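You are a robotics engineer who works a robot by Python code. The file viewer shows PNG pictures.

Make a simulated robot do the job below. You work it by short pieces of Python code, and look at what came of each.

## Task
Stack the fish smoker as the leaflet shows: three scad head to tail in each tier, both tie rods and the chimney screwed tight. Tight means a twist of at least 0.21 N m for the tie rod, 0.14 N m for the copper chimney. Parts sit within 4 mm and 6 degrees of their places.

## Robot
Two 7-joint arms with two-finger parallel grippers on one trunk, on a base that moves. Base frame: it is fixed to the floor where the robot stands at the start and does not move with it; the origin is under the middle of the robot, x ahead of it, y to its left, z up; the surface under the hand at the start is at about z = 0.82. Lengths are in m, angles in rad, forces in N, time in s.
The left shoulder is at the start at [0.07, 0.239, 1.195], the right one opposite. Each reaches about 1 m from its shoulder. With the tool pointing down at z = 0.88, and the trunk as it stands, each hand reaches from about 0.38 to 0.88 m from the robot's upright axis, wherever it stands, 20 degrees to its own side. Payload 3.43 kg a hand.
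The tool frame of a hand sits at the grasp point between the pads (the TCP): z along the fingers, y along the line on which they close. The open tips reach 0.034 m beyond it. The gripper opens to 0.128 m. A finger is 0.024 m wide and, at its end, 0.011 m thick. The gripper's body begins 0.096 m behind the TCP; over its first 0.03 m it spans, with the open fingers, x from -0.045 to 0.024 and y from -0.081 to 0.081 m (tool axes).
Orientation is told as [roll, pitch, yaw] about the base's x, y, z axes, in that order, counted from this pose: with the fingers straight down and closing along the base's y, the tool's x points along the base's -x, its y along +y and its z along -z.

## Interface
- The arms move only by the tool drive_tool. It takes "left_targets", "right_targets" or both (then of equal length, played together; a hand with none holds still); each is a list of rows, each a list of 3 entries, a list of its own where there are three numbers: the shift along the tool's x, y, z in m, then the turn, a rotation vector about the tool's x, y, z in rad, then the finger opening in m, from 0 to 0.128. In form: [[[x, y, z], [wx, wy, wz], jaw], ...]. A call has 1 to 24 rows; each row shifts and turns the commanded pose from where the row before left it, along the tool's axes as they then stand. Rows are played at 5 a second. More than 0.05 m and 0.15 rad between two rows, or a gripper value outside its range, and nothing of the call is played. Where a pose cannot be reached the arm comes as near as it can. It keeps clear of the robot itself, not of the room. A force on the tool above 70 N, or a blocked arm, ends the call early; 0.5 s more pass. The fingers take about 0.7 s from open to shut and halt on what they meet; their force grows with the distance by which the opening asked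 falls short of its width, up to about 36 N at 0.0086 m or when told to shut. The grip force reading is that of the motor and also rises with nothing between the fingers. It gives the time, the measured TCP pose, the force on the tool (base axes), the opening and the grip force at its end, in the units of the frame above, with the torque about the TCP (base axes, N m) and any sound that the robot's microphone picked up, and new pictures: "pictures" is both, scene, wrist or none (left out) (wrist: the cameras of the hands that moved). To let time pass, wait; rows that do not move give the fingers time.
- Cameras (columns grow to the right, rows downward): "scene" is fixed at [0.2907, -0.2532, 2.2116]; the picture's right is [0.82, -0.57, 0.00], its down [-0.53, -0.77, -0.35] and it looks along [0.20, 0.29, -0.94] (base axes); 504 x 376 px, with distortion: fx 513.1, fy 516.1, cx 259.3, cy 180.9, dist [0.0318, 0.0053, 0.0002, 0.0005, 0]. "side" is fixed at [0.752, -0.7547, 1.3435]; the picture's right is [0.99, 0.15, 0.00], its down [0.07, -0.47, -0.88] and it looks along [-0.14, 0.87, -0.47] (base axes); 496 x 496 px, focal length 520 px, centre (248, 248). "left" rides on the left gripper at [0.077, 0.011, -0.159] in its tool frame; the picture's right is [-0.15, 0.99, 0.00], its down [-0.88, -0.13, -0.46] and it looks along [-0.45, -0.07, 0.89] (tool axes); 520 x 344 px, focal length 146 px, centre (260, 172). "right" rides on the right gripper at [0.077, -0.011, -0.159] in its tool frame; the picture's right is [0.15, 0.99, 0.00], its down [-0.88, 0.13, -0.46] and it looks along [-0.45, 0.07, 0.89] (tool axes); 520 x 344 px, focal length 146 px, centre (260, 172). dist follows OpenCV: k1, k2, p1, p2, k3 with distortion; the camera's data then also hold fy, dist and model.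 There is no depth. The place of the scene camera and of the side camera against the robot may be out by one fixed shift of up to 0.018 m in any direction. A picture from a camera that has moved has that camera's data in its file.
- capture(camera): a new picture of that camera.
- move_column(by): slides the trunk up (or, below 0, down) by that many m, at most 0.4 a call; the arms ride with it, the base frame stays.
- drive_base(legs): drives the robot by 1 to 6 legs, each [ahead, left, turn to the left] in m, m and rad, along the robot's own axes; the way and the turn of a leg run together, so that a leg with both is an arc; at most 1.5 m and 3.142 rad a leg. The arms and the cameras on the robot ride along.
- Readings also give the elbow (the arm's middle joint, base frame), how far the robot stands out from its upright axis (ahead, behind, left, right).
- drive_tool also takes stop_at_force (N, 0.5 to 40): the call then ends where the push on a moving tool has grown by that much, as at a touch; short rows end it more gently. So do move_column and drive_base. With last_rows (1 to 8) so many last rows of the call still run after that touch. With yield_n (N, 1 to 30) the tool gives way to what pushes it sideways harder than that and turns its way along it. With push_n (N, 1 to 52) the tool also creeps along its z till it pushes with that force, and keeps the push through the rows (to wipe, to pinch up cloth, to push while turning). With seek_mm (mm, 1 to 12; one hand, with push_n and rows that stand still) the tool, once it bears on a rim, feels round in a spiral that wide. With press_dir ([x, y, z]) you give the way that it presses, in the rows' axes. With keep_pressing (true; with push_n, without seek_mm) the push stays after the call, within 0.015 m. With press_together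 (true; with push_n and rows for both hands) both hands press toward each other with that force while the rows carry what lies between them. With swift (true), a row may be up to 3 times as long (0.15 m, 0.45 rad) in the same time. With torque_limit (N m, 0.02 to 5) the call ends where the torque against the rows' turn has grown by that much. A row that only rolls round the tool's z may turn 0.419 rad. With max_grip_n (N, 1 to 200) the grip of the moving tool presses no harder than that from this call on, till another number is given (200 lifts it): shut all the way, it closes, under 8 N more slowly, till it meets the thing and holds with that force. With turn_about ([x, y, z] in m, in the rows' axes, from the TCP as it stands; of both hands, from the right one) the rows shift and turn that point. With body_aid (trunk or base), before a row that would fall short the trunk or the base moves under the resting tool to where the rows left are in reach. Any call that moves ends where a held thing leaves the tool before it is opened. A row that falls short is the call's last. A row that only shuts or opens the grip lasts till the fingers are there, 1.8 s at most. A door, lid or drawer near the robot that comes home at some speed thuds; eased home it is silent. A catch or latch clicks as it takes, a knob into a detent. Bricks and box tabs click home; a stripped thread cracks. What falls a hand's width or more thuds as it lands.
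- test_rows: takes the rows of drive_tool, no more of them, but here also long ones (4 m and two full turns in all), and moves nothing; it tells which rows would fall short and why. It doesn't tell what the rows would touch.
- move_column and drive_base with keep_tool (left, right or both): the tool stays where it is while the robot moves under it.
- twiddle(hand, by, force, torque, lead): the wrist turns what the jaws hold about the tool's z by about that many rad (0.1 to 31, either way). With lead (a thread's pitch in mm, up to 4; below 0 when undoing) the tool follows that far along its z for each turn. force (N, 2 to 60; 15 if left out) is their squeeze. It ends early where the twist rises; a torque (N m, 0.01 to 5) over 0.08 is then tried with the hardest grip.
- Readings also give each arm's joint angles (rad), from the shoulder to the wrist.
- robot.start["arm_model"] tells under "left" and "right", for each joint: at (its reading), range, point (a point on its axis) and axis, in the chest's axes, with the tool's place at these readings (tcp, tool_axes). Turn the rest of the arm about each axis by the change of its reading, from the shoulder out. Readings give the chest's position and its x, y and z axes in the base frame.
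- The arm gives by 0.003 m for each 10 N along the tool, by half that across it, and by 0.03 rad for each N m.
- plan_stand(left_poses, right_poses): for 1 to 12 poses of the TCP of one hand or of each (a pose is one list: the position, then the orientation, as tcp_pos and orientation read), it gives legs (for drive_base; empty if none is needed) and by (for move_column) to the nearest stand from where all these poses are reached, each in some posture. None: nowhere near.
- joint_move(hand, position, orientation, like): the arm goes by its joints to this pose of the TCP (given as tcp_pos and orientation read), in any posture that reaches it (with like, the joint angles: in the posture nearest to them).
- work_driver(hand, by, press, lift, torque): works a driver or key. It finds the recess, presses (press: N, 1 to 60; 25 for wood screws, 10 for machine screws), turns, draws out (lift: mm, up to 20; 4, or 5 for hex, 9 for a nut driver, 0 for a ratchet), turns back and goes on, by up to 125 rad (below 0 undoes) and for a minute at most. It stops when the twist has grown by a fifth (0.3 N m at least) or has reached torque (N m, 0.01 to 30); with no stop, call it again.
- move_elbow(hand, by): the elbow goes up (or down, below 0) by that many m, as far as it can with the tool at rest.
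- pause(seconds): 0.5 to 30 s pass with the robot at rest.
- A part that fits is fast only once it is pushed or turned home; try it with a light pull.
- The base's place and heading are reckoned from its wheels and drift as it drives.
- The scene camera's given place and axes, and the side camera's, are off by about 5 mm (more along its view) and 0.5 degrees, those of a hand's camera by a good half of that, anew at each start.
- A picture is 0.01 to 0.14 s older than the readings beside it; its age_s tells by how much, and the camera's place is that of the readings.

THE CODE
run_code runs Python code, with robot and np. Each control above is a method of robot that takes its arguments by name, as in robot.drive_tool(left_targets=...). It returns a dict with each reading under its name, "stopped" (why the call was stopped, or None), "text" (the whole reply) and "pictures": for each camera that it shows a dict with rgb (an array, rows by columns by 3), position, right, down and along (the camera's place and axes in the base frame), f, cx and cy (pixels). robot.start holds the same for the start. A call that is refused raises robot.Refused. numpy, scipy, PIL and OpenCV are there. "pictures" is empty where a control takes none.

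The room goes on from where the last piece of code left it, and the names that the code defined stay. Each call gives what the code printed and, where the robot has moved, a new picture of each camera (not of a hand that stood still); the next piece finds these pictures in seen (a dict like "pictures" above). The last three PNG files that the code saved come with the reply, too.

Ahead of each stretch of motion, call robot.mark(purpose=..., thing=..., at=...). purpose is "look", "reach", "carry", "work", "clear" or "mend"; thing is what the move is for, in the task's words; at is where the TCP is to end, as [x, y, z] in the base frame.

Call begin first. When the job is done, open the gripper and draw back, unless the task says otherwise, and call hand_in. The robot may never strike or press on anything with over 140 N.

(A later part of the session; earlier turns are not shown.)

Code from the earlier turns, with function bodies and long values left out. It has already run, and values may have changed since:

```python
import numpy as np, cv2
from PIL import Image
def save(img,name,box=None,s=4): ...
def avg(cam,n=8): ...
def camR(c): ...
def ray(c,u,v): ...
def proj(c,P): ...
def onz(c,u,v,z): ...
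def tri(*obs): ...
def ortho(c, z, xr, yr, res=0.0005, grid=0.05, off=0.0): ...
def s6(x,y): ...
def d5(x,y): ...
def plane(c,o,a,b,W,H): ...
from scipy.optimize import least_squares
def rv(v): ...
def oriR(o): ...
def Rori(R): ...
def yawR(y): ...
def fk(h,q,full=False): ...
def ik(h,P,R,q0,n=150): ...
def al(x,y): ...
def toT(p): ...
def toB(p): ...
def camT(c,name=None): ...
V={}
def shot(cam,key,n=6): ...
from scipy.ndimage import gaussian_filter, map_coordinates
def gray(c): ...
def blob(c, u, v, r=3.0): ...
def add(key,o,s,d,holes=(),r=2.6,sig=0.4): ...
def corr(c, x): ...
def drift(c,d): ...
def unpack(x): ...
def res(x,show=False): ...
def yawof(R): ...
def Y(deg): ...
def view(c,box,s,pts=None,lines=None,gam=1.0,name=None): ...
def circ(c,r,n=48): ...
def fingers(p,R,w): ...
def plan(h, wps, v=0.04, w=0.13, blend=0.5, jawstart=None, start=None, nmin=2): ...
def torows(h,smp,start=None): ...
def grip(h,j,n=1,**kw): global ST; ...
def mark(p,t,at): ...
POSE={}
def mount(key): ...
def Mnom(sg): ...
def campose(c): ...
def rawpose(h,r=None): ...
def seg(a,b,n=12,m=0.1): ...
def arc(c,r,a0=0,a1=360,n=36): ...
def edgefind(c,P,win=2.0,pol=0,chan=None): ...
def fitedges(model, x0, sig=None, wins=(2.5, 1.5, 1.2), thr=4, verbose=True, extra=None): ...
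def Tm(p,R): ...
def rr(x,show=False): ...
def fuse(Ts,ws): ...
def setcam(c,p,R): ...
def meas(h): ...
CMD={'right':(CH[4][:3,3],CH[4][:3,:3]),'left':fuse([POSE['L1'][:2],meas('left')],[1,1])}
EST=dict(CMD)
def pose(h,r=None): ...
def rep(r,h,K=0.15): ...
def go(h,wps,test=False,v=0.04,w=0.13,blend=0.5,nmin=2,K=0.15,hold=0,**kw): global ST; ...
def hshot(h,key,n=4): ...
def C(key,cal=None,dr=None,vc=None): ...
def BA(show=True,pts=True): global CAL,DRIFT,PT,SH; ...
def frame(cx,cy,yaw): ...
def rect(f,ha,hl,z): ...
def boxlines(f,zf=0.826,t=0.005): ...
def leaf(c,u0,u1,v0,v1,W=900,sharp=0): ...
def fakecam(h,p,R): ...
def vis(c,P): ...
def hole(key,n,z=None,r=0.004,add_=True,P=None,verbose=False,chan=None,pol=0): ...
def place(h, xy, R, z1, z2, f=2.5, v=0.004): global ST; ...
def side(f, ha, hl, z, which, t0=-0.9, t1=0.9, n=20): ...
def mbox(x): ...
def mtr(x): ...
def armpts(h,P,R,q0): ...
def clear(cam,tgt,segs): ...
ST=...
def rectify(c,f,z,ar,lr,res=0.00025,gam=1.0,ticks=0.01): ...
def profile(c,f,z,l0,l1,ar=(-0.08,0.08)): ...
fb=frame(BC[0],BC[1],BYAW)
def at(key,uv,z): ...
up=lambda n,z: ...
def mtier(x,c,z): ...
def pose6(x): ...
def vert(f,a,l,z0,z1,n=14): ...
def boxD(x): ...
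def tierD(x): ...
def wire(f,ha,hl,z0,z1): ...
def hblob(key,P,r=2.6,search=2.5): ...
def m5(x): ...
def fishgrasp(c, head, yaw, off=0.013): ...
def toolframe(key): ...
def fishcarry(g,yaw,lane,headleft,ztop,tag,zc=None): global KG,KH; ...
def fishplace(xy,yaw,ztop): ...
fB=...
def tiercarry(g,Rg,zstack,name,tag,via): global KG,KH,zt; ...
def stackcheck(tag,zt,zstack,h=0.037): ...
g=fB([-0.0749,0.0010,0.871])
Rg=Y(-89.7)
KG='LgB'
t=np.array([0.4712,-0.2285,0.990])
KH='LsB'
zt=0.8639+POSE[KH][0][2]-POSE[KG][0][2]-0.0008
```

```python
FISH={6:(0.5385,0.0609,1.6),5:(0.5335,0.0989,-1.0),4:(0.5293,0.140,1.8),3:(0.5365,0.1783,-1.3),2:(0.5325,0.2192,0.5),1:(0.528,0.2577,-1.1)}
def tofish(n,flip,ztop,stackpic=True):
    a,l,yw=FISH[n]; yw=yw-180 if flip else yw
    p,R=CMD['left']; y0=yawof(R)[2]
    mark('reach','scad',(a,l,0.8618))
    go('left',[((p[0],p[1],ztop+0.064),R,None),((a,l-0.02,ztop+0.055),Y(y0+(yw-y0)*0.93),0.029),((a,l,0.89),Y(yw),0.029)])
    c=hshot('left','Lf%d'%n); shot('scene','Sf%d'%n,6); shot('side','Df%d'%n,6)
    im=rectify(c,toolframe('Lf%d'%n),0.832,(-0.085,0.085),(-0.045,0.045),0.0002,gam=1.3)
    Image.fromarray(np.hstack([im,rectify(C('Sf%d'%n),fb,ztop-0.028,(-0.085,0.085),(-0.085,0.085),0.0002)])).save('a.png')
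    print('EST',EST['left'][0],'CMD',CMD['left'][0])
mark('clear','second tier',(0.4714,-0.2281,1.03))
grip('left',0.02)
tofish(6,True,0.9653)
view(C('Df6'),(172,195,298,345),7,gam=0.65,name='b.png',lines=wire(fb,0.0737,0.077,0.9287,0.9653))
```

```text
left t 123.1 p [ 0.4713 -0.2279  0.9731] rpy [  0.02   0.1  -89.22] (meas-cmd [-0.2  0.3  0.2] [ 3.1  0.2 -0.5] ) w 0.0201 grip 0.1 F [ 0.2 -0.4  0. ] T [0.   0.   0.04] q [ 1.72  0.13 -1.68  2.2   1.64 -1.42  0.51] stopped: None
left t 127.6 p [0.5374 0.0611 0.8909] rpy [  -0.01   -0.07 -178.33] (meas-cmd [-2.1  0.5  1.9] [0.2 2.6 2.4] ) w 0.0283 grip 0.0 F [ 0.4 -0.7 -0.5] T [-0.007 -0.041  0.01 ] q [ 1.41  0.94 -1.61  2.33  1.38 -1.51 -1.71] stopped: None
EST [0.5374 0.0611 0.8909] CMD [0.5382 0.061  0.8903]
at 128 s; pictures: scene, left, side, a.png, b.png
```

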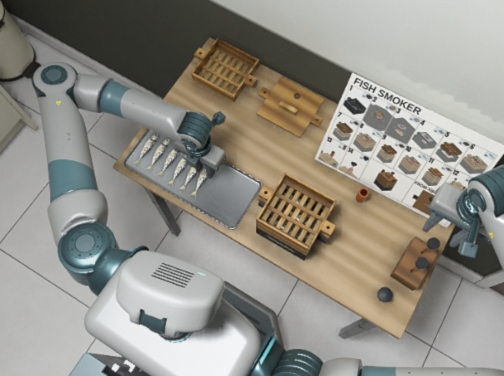

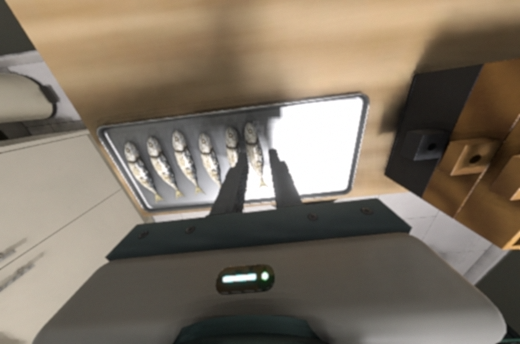

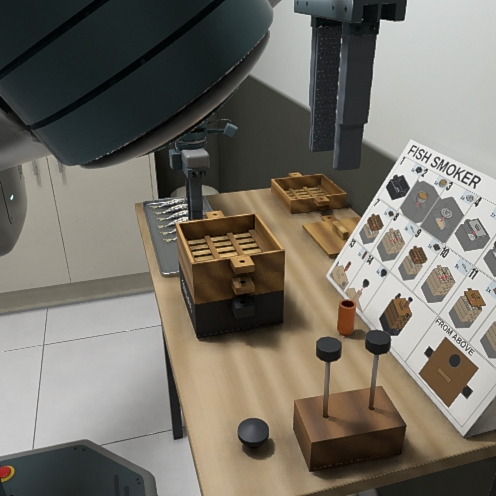

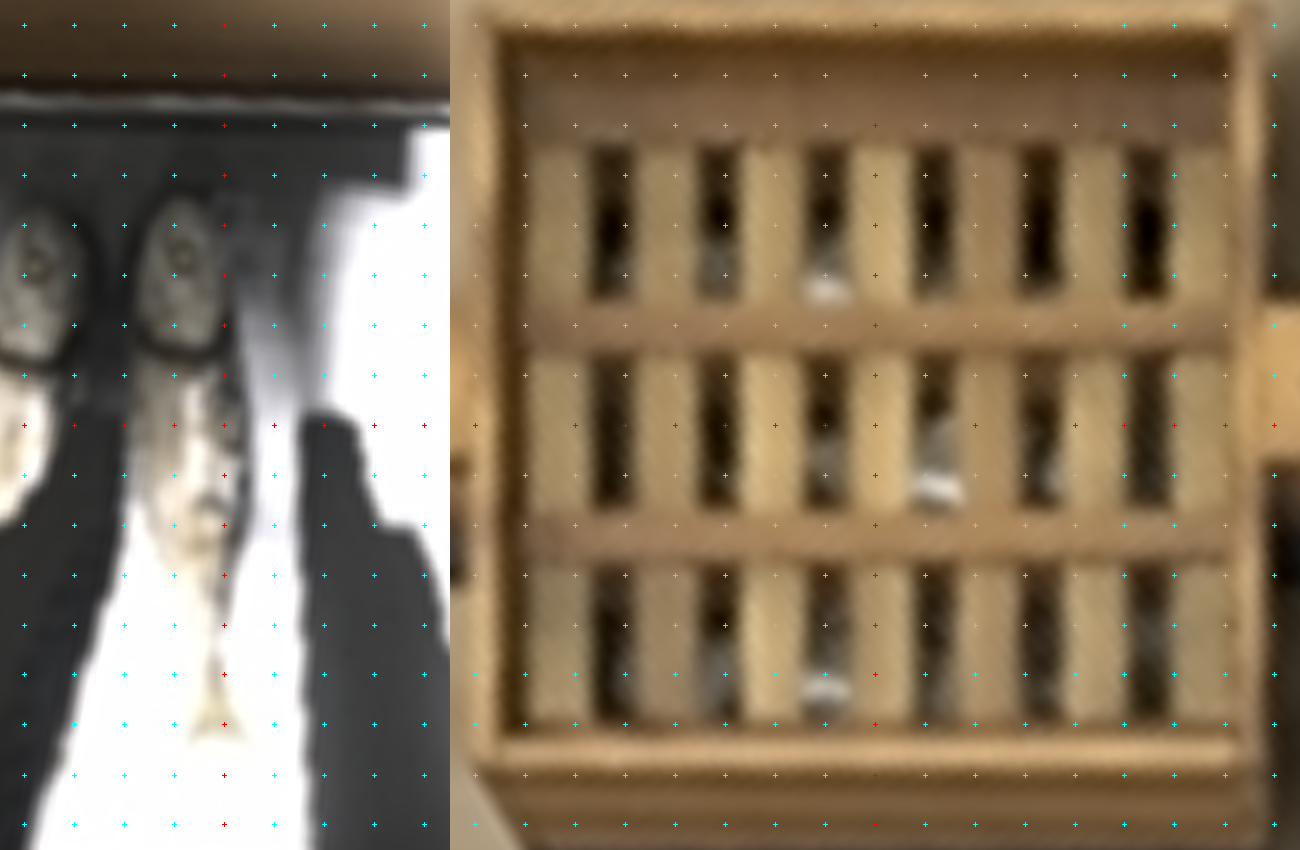

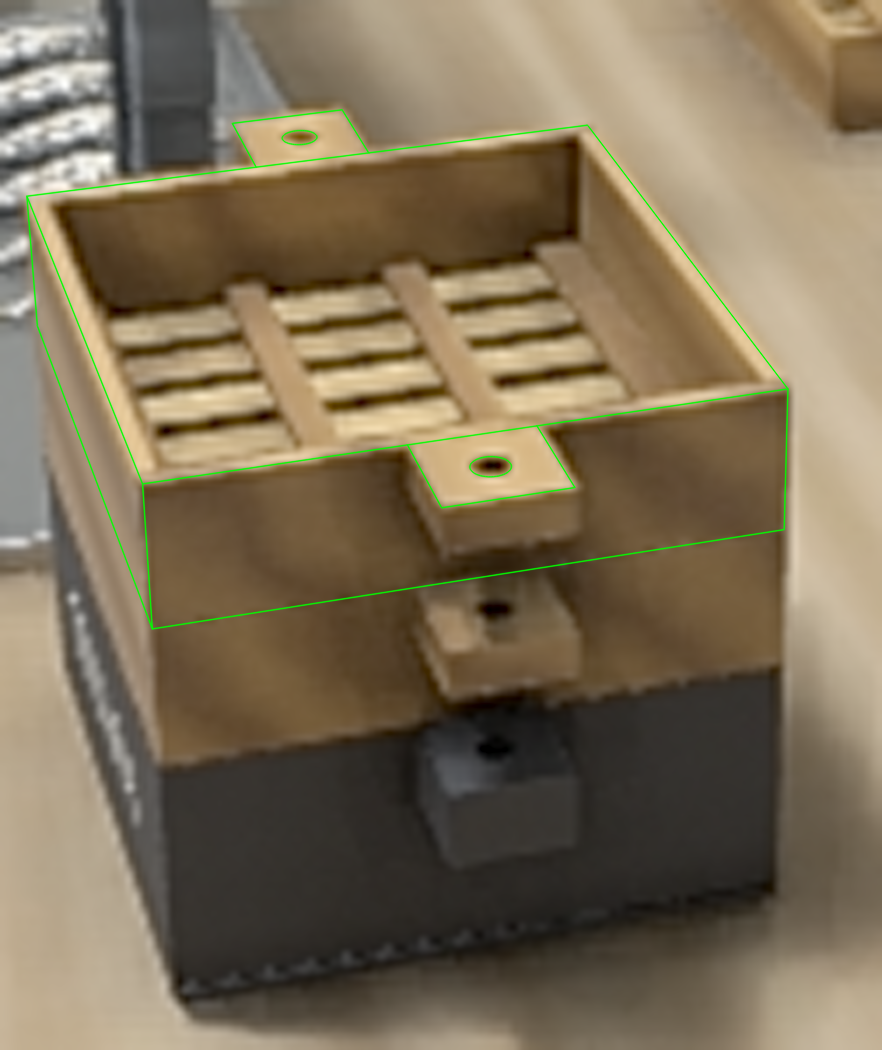

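```python
a=0.5382; l0=0.061+0.002
mark('reach','scad',(a,l0-0.005,0.8618))
go('left',[((a,l0,0.880),Y(-176),0.030),((a,l0,0.8725),Y(-176),0.030),((a,l0-0.0045,0.869),Y(-176),0.030),((a,l0-0.0055,0.8618),Y(-176),0.030)],v=0.004,blend=0.15,stop_at_force=4)
c=hshot('left','tmp'); Image.fromarray(rectify(c,toolframe('tmp'),0.832,(-0.085,0.085),(-0.045,0.06),0.0002)).save('a.png')
```

```text
left t 129.9 p [0.5385 0.0578 0.863 ] rpy [  -0.08   -0.09 -176.08] (meas-cmd [0.6 0.5 2.4] [ 2.5  3.4 -2.8] ) w 0.0304 grip 0.2 F [ 1.3  0.2 -0.7] T [-0.014  0.017  0.   ] q [ 1.36  0.92 -1.64  2.31  1.31 -1.49 -1.67] stopped: None
at 130 s; pictures: scene, left, side, a.png
```

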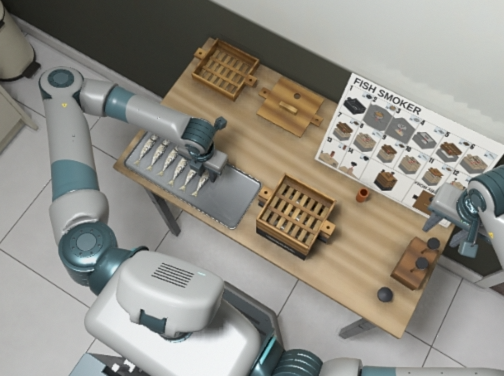

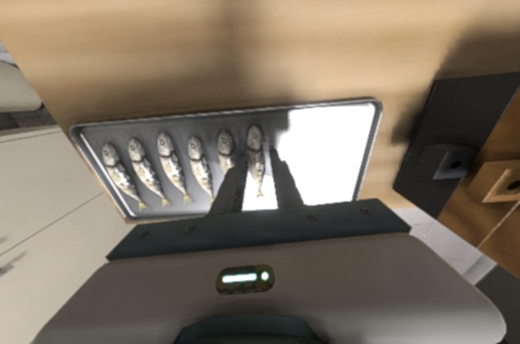

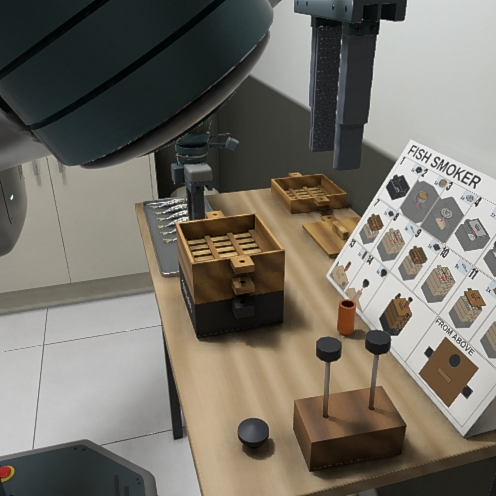

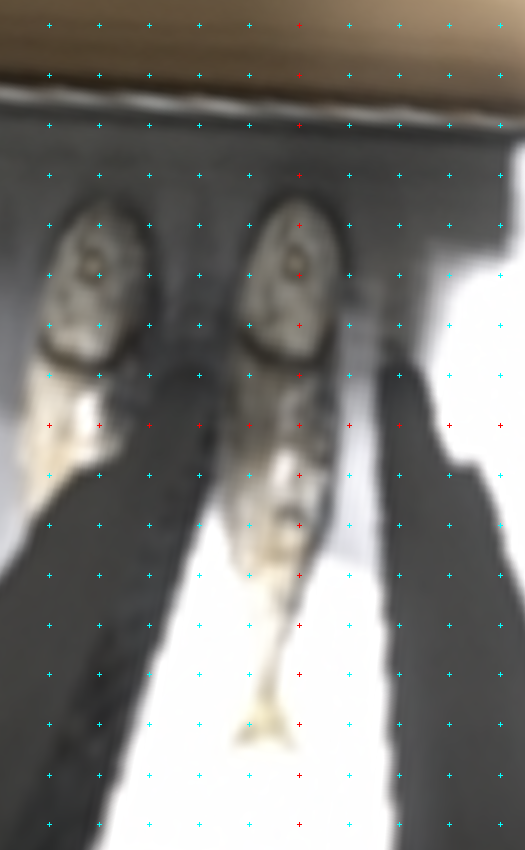

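```python
fishcarry(CMD['left'][0],-176,1,True,0.9653,'6')
```

```text
left t 130.7 p [0.5388 0.0576 0.8625] rpy [  -0.22    0.03 -176.08] (meas-cmd [1.1 0.1 0.7] [ 7.  -1.5 -1.9] ) w 0.0236 grip 8.4 F [-0.9  0.8  0.1] T [-0.017  0.062 -0.04 ] q [ 1.35  0.92 -1.64  2.31  1.31 -1.49 -1.67] stopped: None
left t 135.0 p [ 0.585  -0.2137  1.0009] rpy [ -0.04   0.06 -89.12] (meas-cmd [-0.2 -1.4 -0.7] [2.2 1.3 1.1] ) w 0.0235 grip 8.4 F [ 0.6 -0.4  0. ] T [-0.031  0.003 -0.01 ] q [ 1.67  0.23 -1.56  1.93  1.67 -1.57  0.15] stopped: None
CMD [ 0.5851 -0.2132  1.0012] EST [ 0.585  -0.2137  1.0009]
at 135 s; pictures: scene, left, side, a.png, b.png
```

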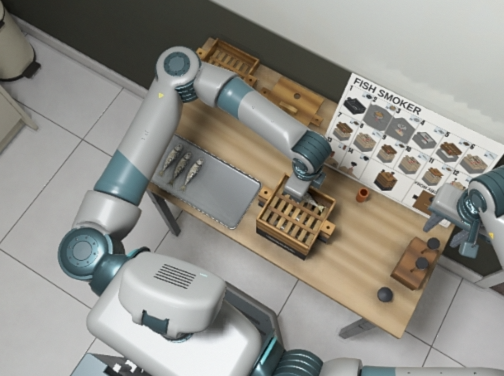

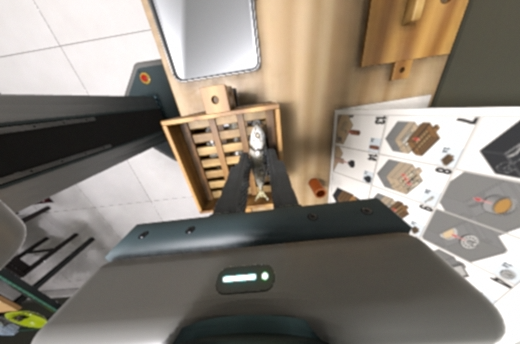

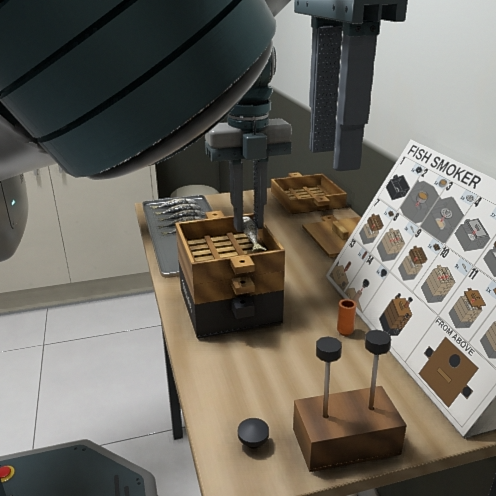

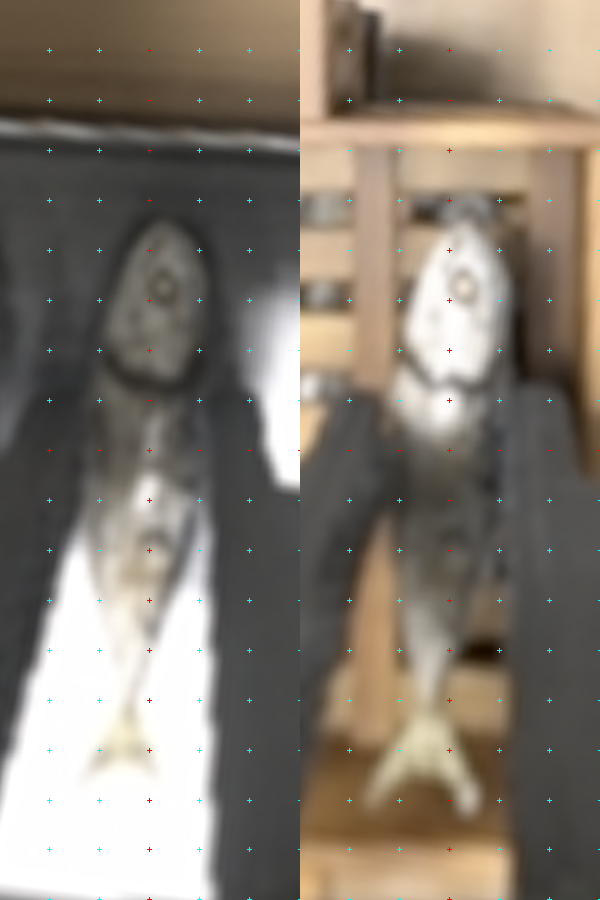

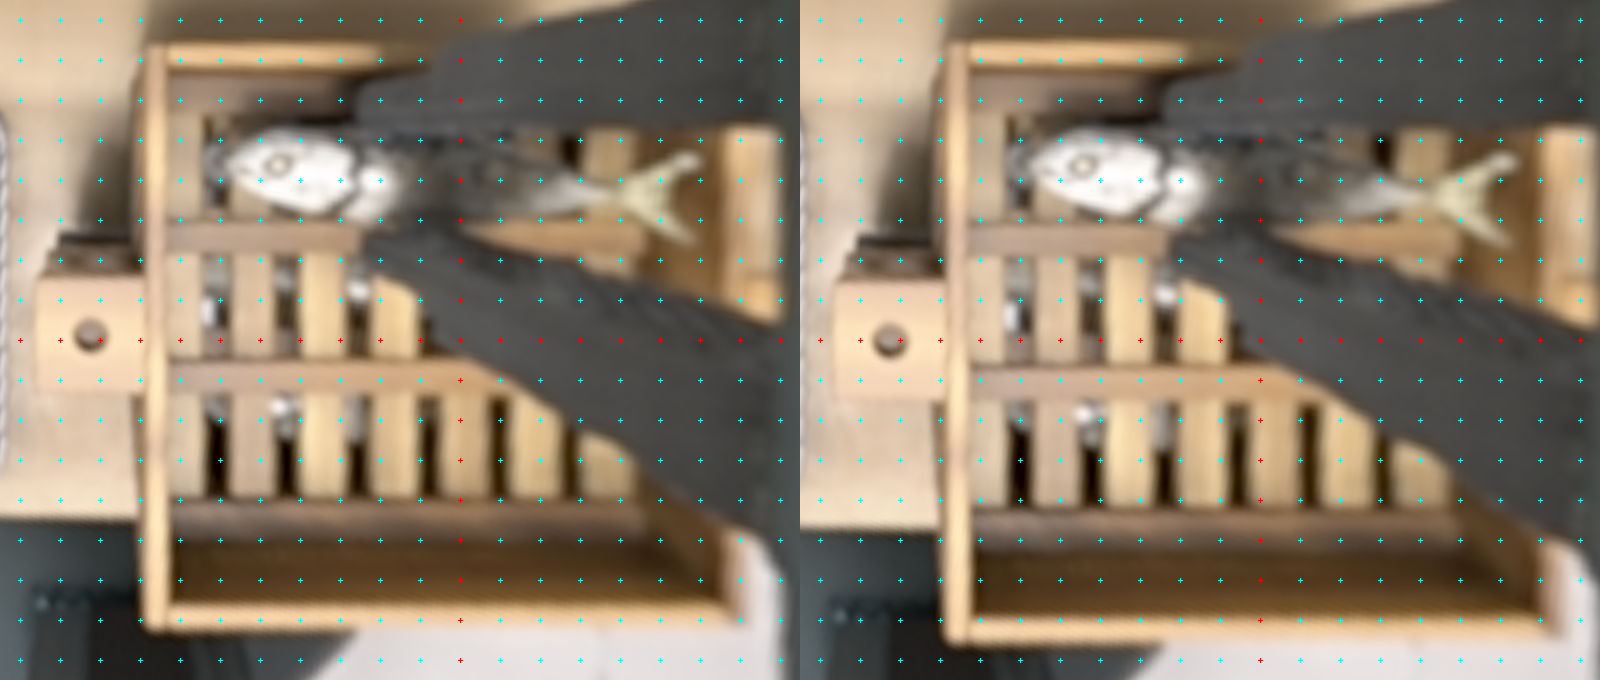

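```python
if fishplace((0.5855,-0.2122),-85.4,0.9653): tofish(5,True,0.9653)
```

```text
left t 137.4 p [ 0.5855 -0.2117  0.9669] rpy [ -0.06   0.21 -85.56] (meas-cmd [0.  0.5 3.6] [ 3.6  1.4 -2.9] ) w 0.0235 grip 7.9 F [-1.4  0.4  0. ] T [0.007 0.041 0.01 ] q [ 1.62  0.23 -1.61  1.94  1.61 -1.53  0.21] stopped: stopped in row 8 (left hand): the force on the tool changed by as much as was asked; the commanded pose now lies on the row's line, as far along as the tool got
   ["stopped in row 8 (left hand): the force on the tool changed by as much as was asked; the commanded pose now lies on the row's line, as far along as the tool got"]
left t 138.2 p [ 0.5854 -0.2118  0.967 ] rpy [ -0.05   0.15 -85.49] (meas-cmd [-0.2  0.6  0.2] [ 4.   1.7 -2.4] ) w 0.0286 grip 0.2 F [ 0.6 -0.1 -0.5] T [-0.004 -0.009 -0.04 ] q [ 1.62  0.23 -1.61  1.94  1.61 -1.53  0.21] stopped: None
left t 143.0 p [0.5335 0.0987 0.8903] rpy [  0.17   0.05 178.93] (meas-cmd [ 0.1 -0.5  0.7] [-5.8 -1.7 -2.4] ) w 0.0286 grip 0.1 F [ 0.6 -0.5  0. ] T [ 0.009 -0.004  0.01 ] q [ 1.37  1.05 -1.56  2.34  1.39 -1.52 -1.86] stopped: None
EST [0.5335 0.0987 0.8903] CMD [0.5335 0.0988 0.8901]
at 143 s; pictures: scene, left, side, a.png
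```

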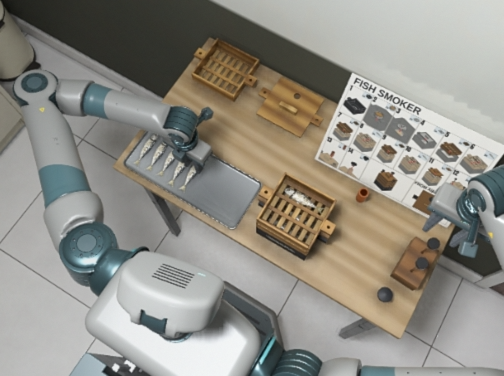

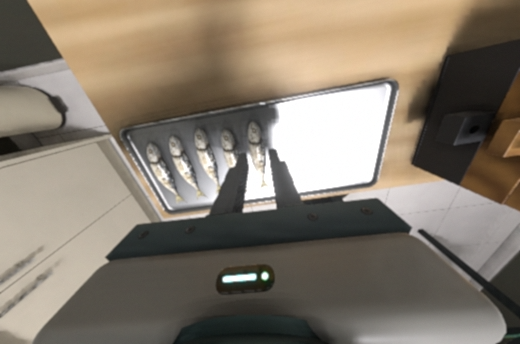

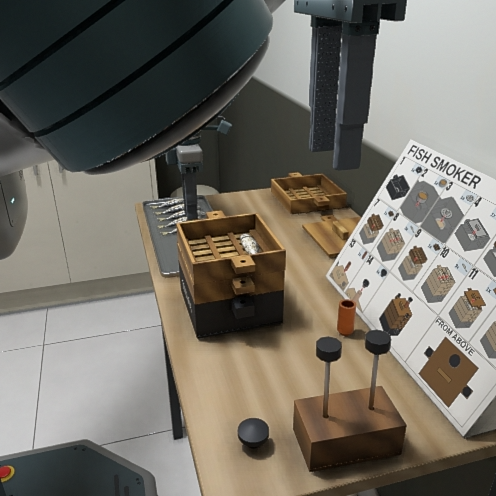

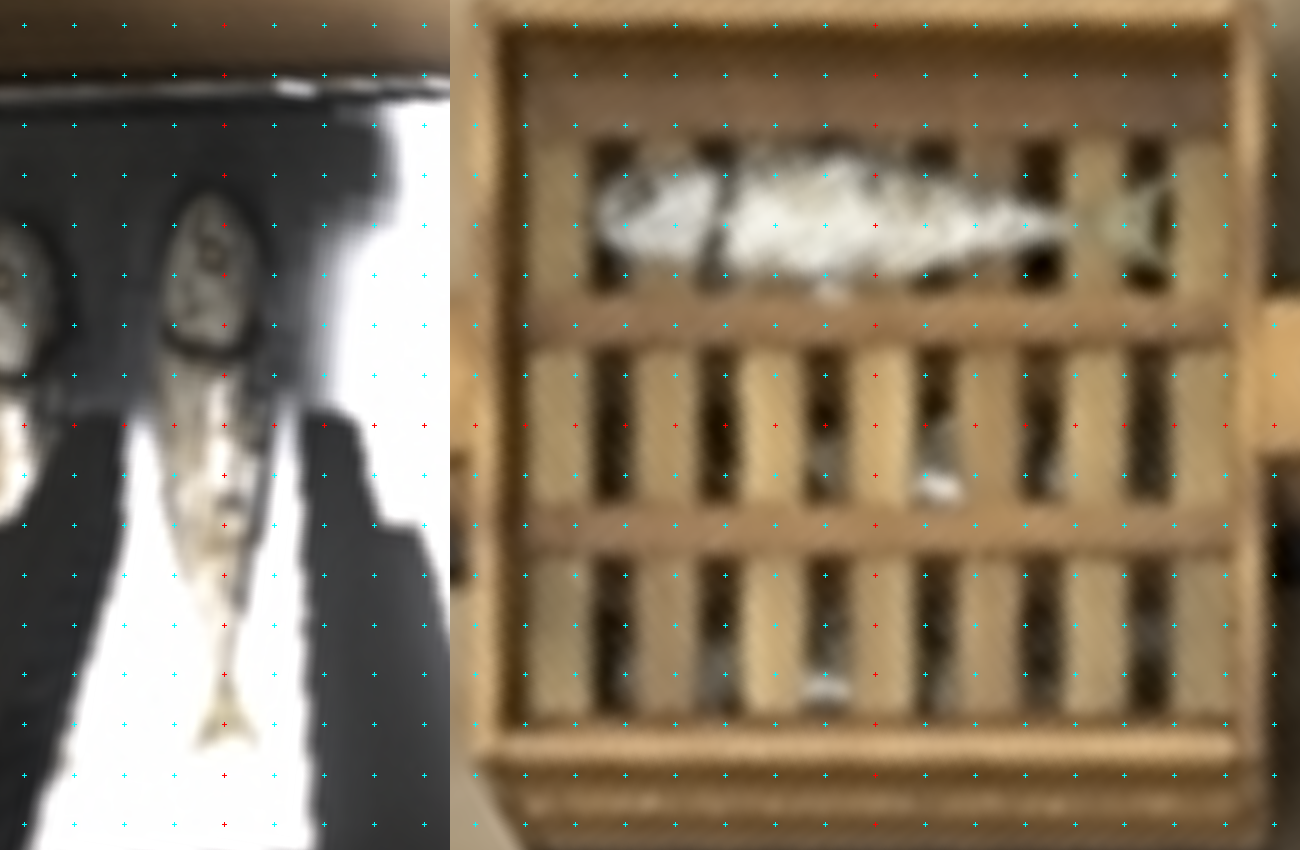

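```python
def shiftD(k1,k2,box):
    a=gray(V[k1])[box[1]:box[3],box[0]:box[2]].astype(np.float32); g2=gray(V[k2]).astype(np.float32)
    Yy,Xx=np.mgrid[box[1]:box[3],box[0]:box[2]].astype(np.float32)
    a=gaussian_filter(a,0.7)
    def f(x):
        b=gaussian_filter(map_coordinates(g2,[Yy+x[1],Xx+x[0]],order=3),0.7); return (x[2]*b+x[3]-a)[1:-1,1:-1].ravel()
    return least_squares(f,[0,0,1,0],diff_step=None,x_scale=[1,1,.1,10]).x[:2]
def holes(key,zs):
    for z,n in zs:
        e=(at(key,hblob(key,up(n,z),r=3.2),z)-up(n,z))*1000; dd=up(n,z)-C(key)['position']
        print(key,n,z,e.round(2),'a (if l=0): %.2f'%(e[0]-e[1]*dd[0]/dd[1]))
shot('side','Df5',12)
for k in ('Df6','Df5'): holes(k,[(0.9653,'bLh'),(0.9653,'bRh'),(0.9287,'bRh'),(0.892,'bRh')])
print(shiftD('Df6','Df5',(228,254,258,273)),shiftD('Df6','Df5',(230,276,258,293)),shiftD('Df6','Df5',(188,296,290,340)))
Image.fromarray(np.hstack([view(C(k),(172,205,298,345),6,gam=0.65,lines=wire(fb,0.0737,0.077,0.9287,0.9653)) for k in ('Df6','Df5')])).save('a.png')
```

```text
Df6 bLh 0.9653 [0.26 0.26 0.  ] a (if l=0): 0.21
Df6 bRh 0.9653 [0.42 0.44 0.  ] a (if l=0): 0.31
Df6 bRh 0.9287 [1.26 1.25 0.  ] a (if l=0): 0.94
Df6 bRh 0.892 [0.39 0.76 0.  ] a (if l=0): 0.19
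Df5 bLh 0.9653 [1.51 0.57 0.  ] a (if l=0): 1.39
Df5 bRh 0.9653 [1.62 0.22 0.  ] a (if l=0): 1.56
Df5 bRh 0.9287 [1.29 0.56 0.  ] a (if l=0): 1.14
Df5 bRh 0.892 [0.52 0.89 0.  ] a (if l=0): 0.30
[ 0.7548 -0.0729] [ 0.059  -0.0128] [0.0094 0.0064]
at 143 s; pictures: a.png
```

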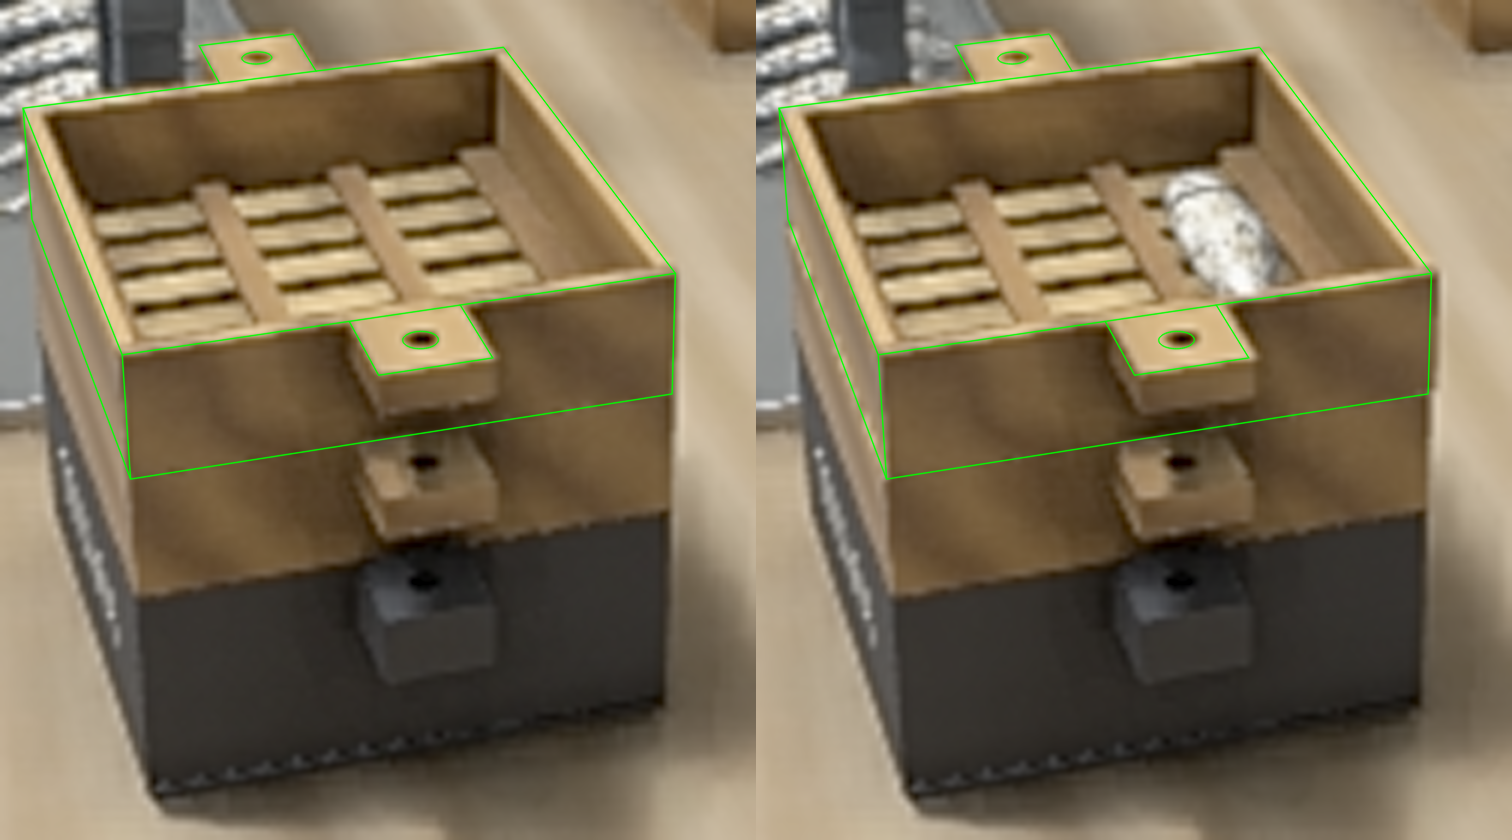

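```python
print('tier1',shiftD('D9','Df5',(188,292,230,303)),shiftD('D9','Df5',(256,276,290,292)))
def fishdown(a,l,yaw):
    g=np.array([a,l,0.8618]); mark('reach','scad',g)
    go('left',[((a,l,0.879),Y(yaw),None),(g,Y(yaw),None)],v=0.008,stop_at_force=4)
    if ST['stopped']:
        c=hshot('left','tmp'); Image.fromarray(rectify(c,toolframe('tmp'),0.832,(-0.085,0.085),(-0.045,0.06),0.0002)).save('a.png'); return None
    return g
g=fishdown(0.5345,0.1008,-179.2)
if g is not None: fishcarry(g,-179.2,-1,True,0.9653,'5')
```

```text
tier1 [0.0198 0.0858] [ 0.025  -1.6053]
left t 144.8 p [0.5351 0.1004 0.8617] rpy [   0.02    0.09 -179.21] (meas-cmd [ 1.2 -0.7 -0.1] [-0.6 -3.1 -0.2] ) w 0.0286 grip 0.0 F [-0.6  0.1  0.3] T [-0.018  0.008 -0.02 ] q [ 1.33  1.04 -1.6   2.32  1.31 -1.48 -1.83] stopped: None
left t 145.8 p [0.5352 0.1001 0.862 ] rpy [   0.02    0.06 -179.2 ] (meas-cmd [ 1.  -1.2  0.3] [-0.5 -1.1 -0.1] ) w 0.0232 grip 8.9 F [ 0.5 -0.1  0.3] T [-0.014  0.017  0.01 ] q [ 1.34  1.04 -1.6   2.32  1.32 -1.48 -1.83] stopped: None
left t 149.9 p [ 0.5025 -0.2142  1.0017] rpy [ -0.03  -0.   -89.23] (meas-cmd [-1.3 -0.   0.7] [-0.2  1.2 -2.9] ) w 0.0231 grip 9.4 F [ 0.   0.  -0.7] T [-0.024  0.021 -0.02 ] q [ 1.67  0.2  -1.55  2.15  1.67 -1.55  0.4 ] stopped: None
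CMD [ 0.5029 -0.2142  1.0014] EST [ 0.5025 -0.2142  1.0017]
at 150 s; pictures: scene, left, side, a.png, b.png
```

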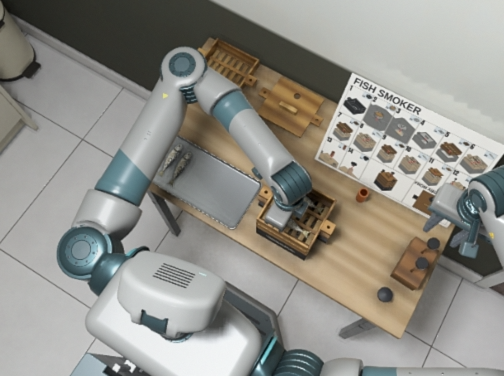

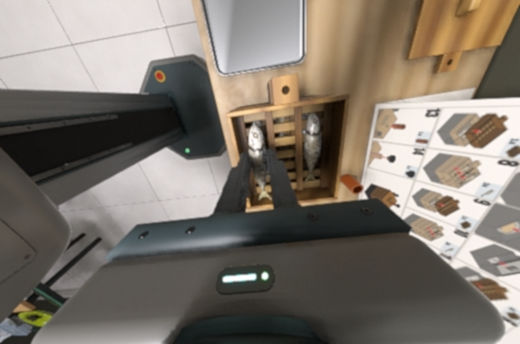

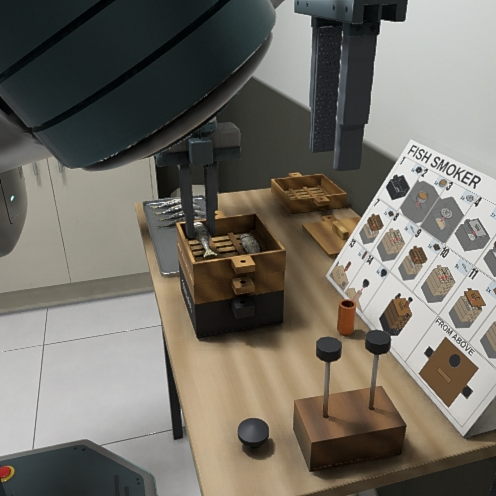

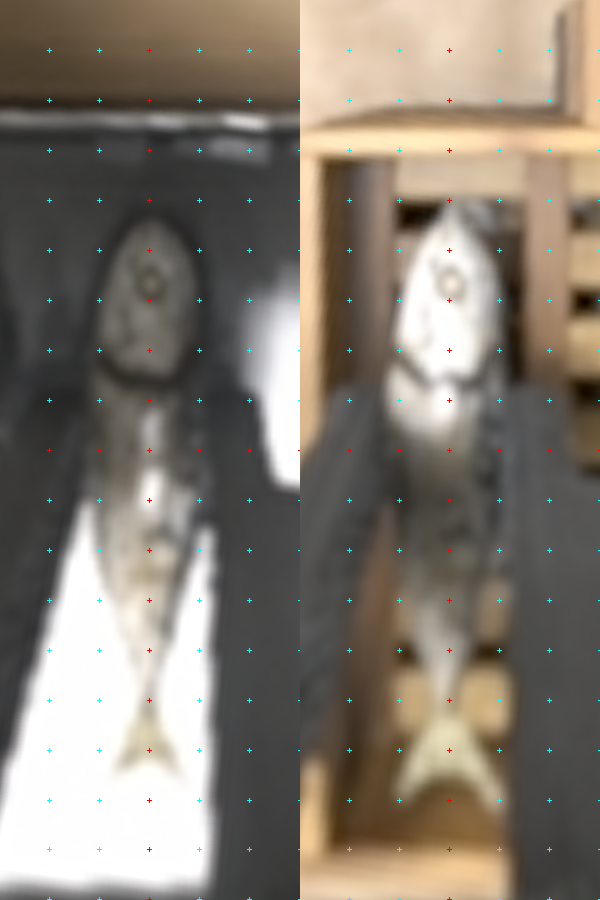

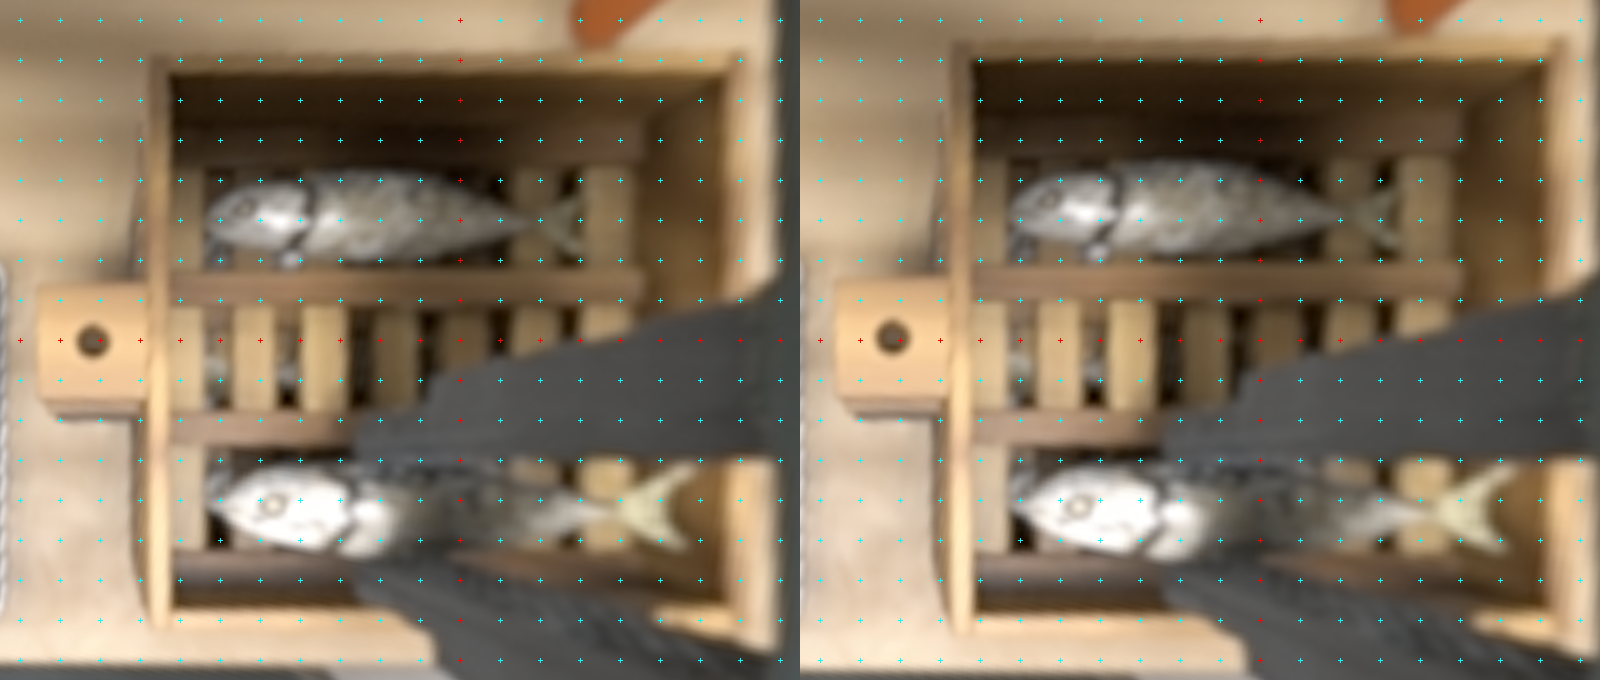

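```python
mark('carry','scad',(0.5039,-0.2143,0.9663))
place('left',(0.5039,-0.2143),Y(-89.15),0.9653+0.014,0.9653-0.002,v=0.006,f=2.5)
mark('mend','second tier',(0.5039,-0.2143,0.9663))
grip('left',0.0295)
shot('side','Dt',12)
print(shiftD('Df6','Dt',(228,254,258,273)),shiftD('Df6','Dt',(230,276,258,293)),shiftD('Df6','Dt',(188,296,290,340)))
holes('Dt',[(0.9653,'bRh')])
view(C('Dt'),(172,195,298,325),8,gam=0.65,lines=wire(fb,0.0737,0.077,0.9287,0.9653)+fingers(*EST['left'],0.0295),name='a.png');
```

```text
left t 152.3 p [ 0.5036 -0.2137  0.9668] rpy [ -0.12  -0.04 -89.32] (meas-cmd [-0.3  0.6  3.5] [-0.8  2.2 -2.9] ) w 0.0231 grip 9.4 F [ 0.3  0.6 -0.4] T [ 0.024 -0.021 -0.02 ] q [ 1.61  0.2  -1.6   2.15  1.59 -1.53  0.4 ] stopped: stopped in row 8 (left hand): the force on the tool changed by as much as was asked; the commanded pose now lies on the row's line, as far along as the tool got
   ["stopped in row 8 (left hand): the force on the tool changed by as much as was asked; the commanded pose now lies on the row's line, as far along as the tool got"]
left t 152.9 p [ 0.5036 -0.2141  0.9669] rpy [ -0.09   0.02 -89.24] (meas-cmd [-0.5  0.2  0.1] [ 0.7  2.4 -2.4] ) w 0.0292 grip 0.0 F [-0.2 -0.1 -0.7] T [-0.024  0.021  0.02 ] q [ 1.61  0.2  -1.6   2.15  1.59 -1.53  0.4 ] stopped: None
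[0.3008 0.1609] [0.032  0.0011] [0.0044 0.    ]
Dt bRh 0.9653 [1.67 0.25 0.  ] a (if l=0): 1.61
at 153 s; pictures: scene, left, side, a.png
```

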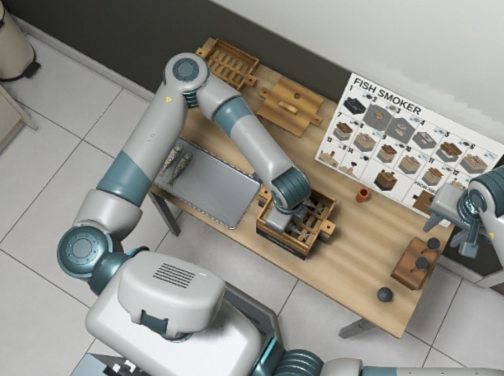

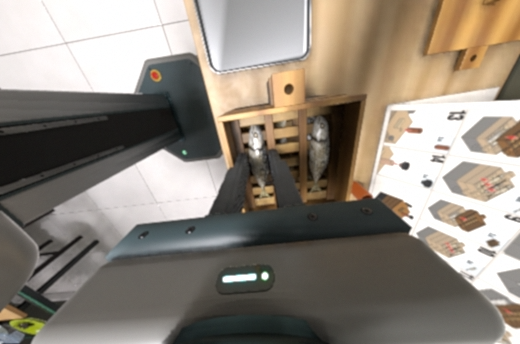

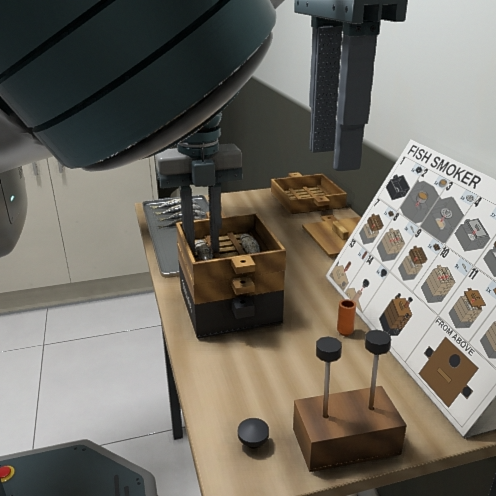

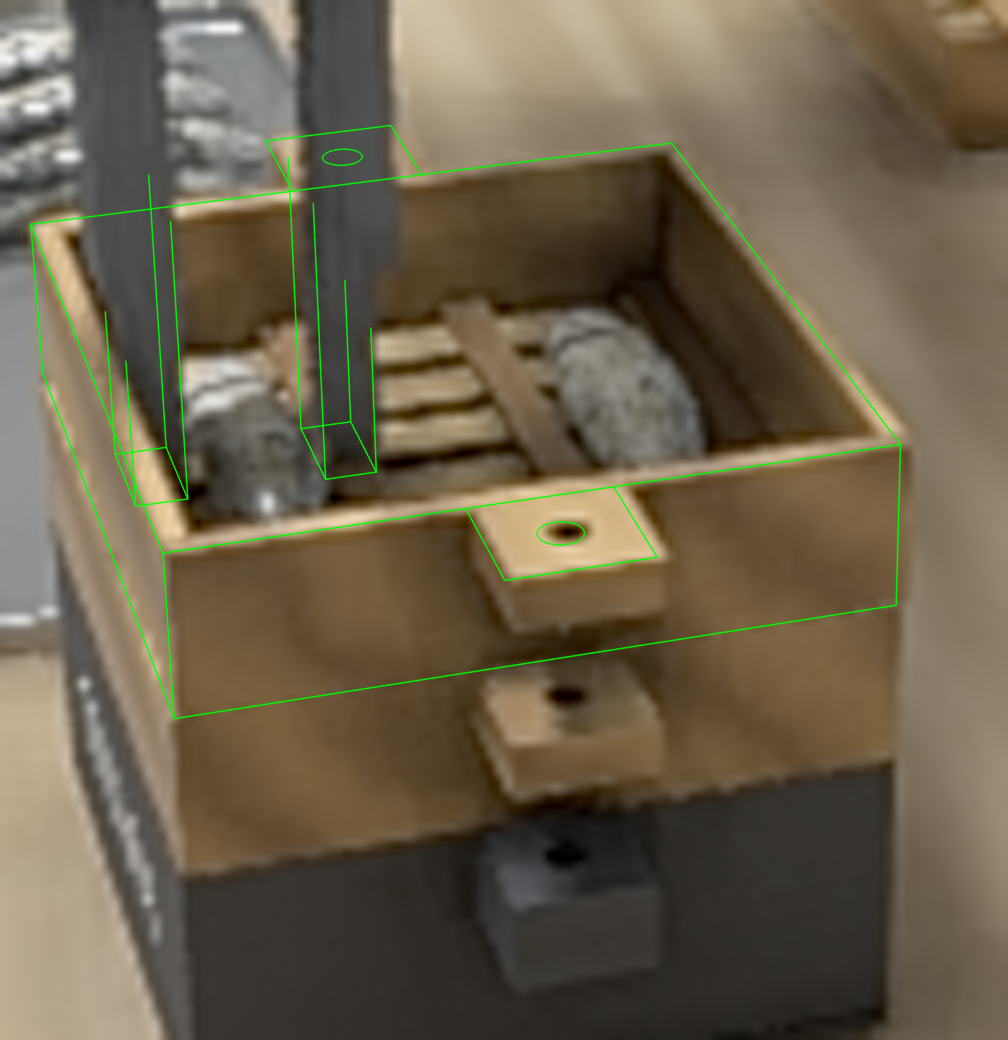

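```python
p=CMD['left'][0].copy()
mark('mend','second tier',(p[0]-0.0023,p[1],p[2]+0.001))
go('left',[((p[0]-0.0023,p[1],p[2]+0.001),Y(-89.15),None)],v=0.002,stop_at_force=6)
shot('side','Dt',12)
print(shiftD('Df6','Dt',(228,254,258,273)),shiftD('Df6','Dt',(230,276,258,293)),shiftD('Df6','Dt',(188,296,290,340)))
holes('Dt',[(0.9653,'bRh')])
c=hshot('left','Lt')
view(C('Dt'),(172,195,298,325),8,gam=0.65,lines=wire(fb,0.0737,0.077,0.9287,0.9653),name='a.png')
Image.fromarray(rectify(c,fb,0.9373,(-0.085,0.085),(-0.085,0.115),0.00025,gam=0.8)).save('b.png')
```

```text
left t 153.8 p [ 0.5022 -0.2144  0.9675] rpy [ -0.05   0.04 -89.26] (meas-cmd [ 1.4 -0.5 -0.6] [ 1.3  1.7 -4. ] ) w 0.0292 grip 0.0 F [-0.1  0.2  0.1] T [0.008 0.018 0.   ] q [ 1.62  0.19 -1.6   2.15  1.59 -1.53  0.4 ] stopped: None
[0.5991 0.104 ] [ 0.0067 -0.0343] [ 0.004  -0.0004]
Dt bRh 0.9653 [1.67 0.25 0.  ] a (if l=0): 1.60
at 154 s; pictures: scene, side, a.png, b.png
```

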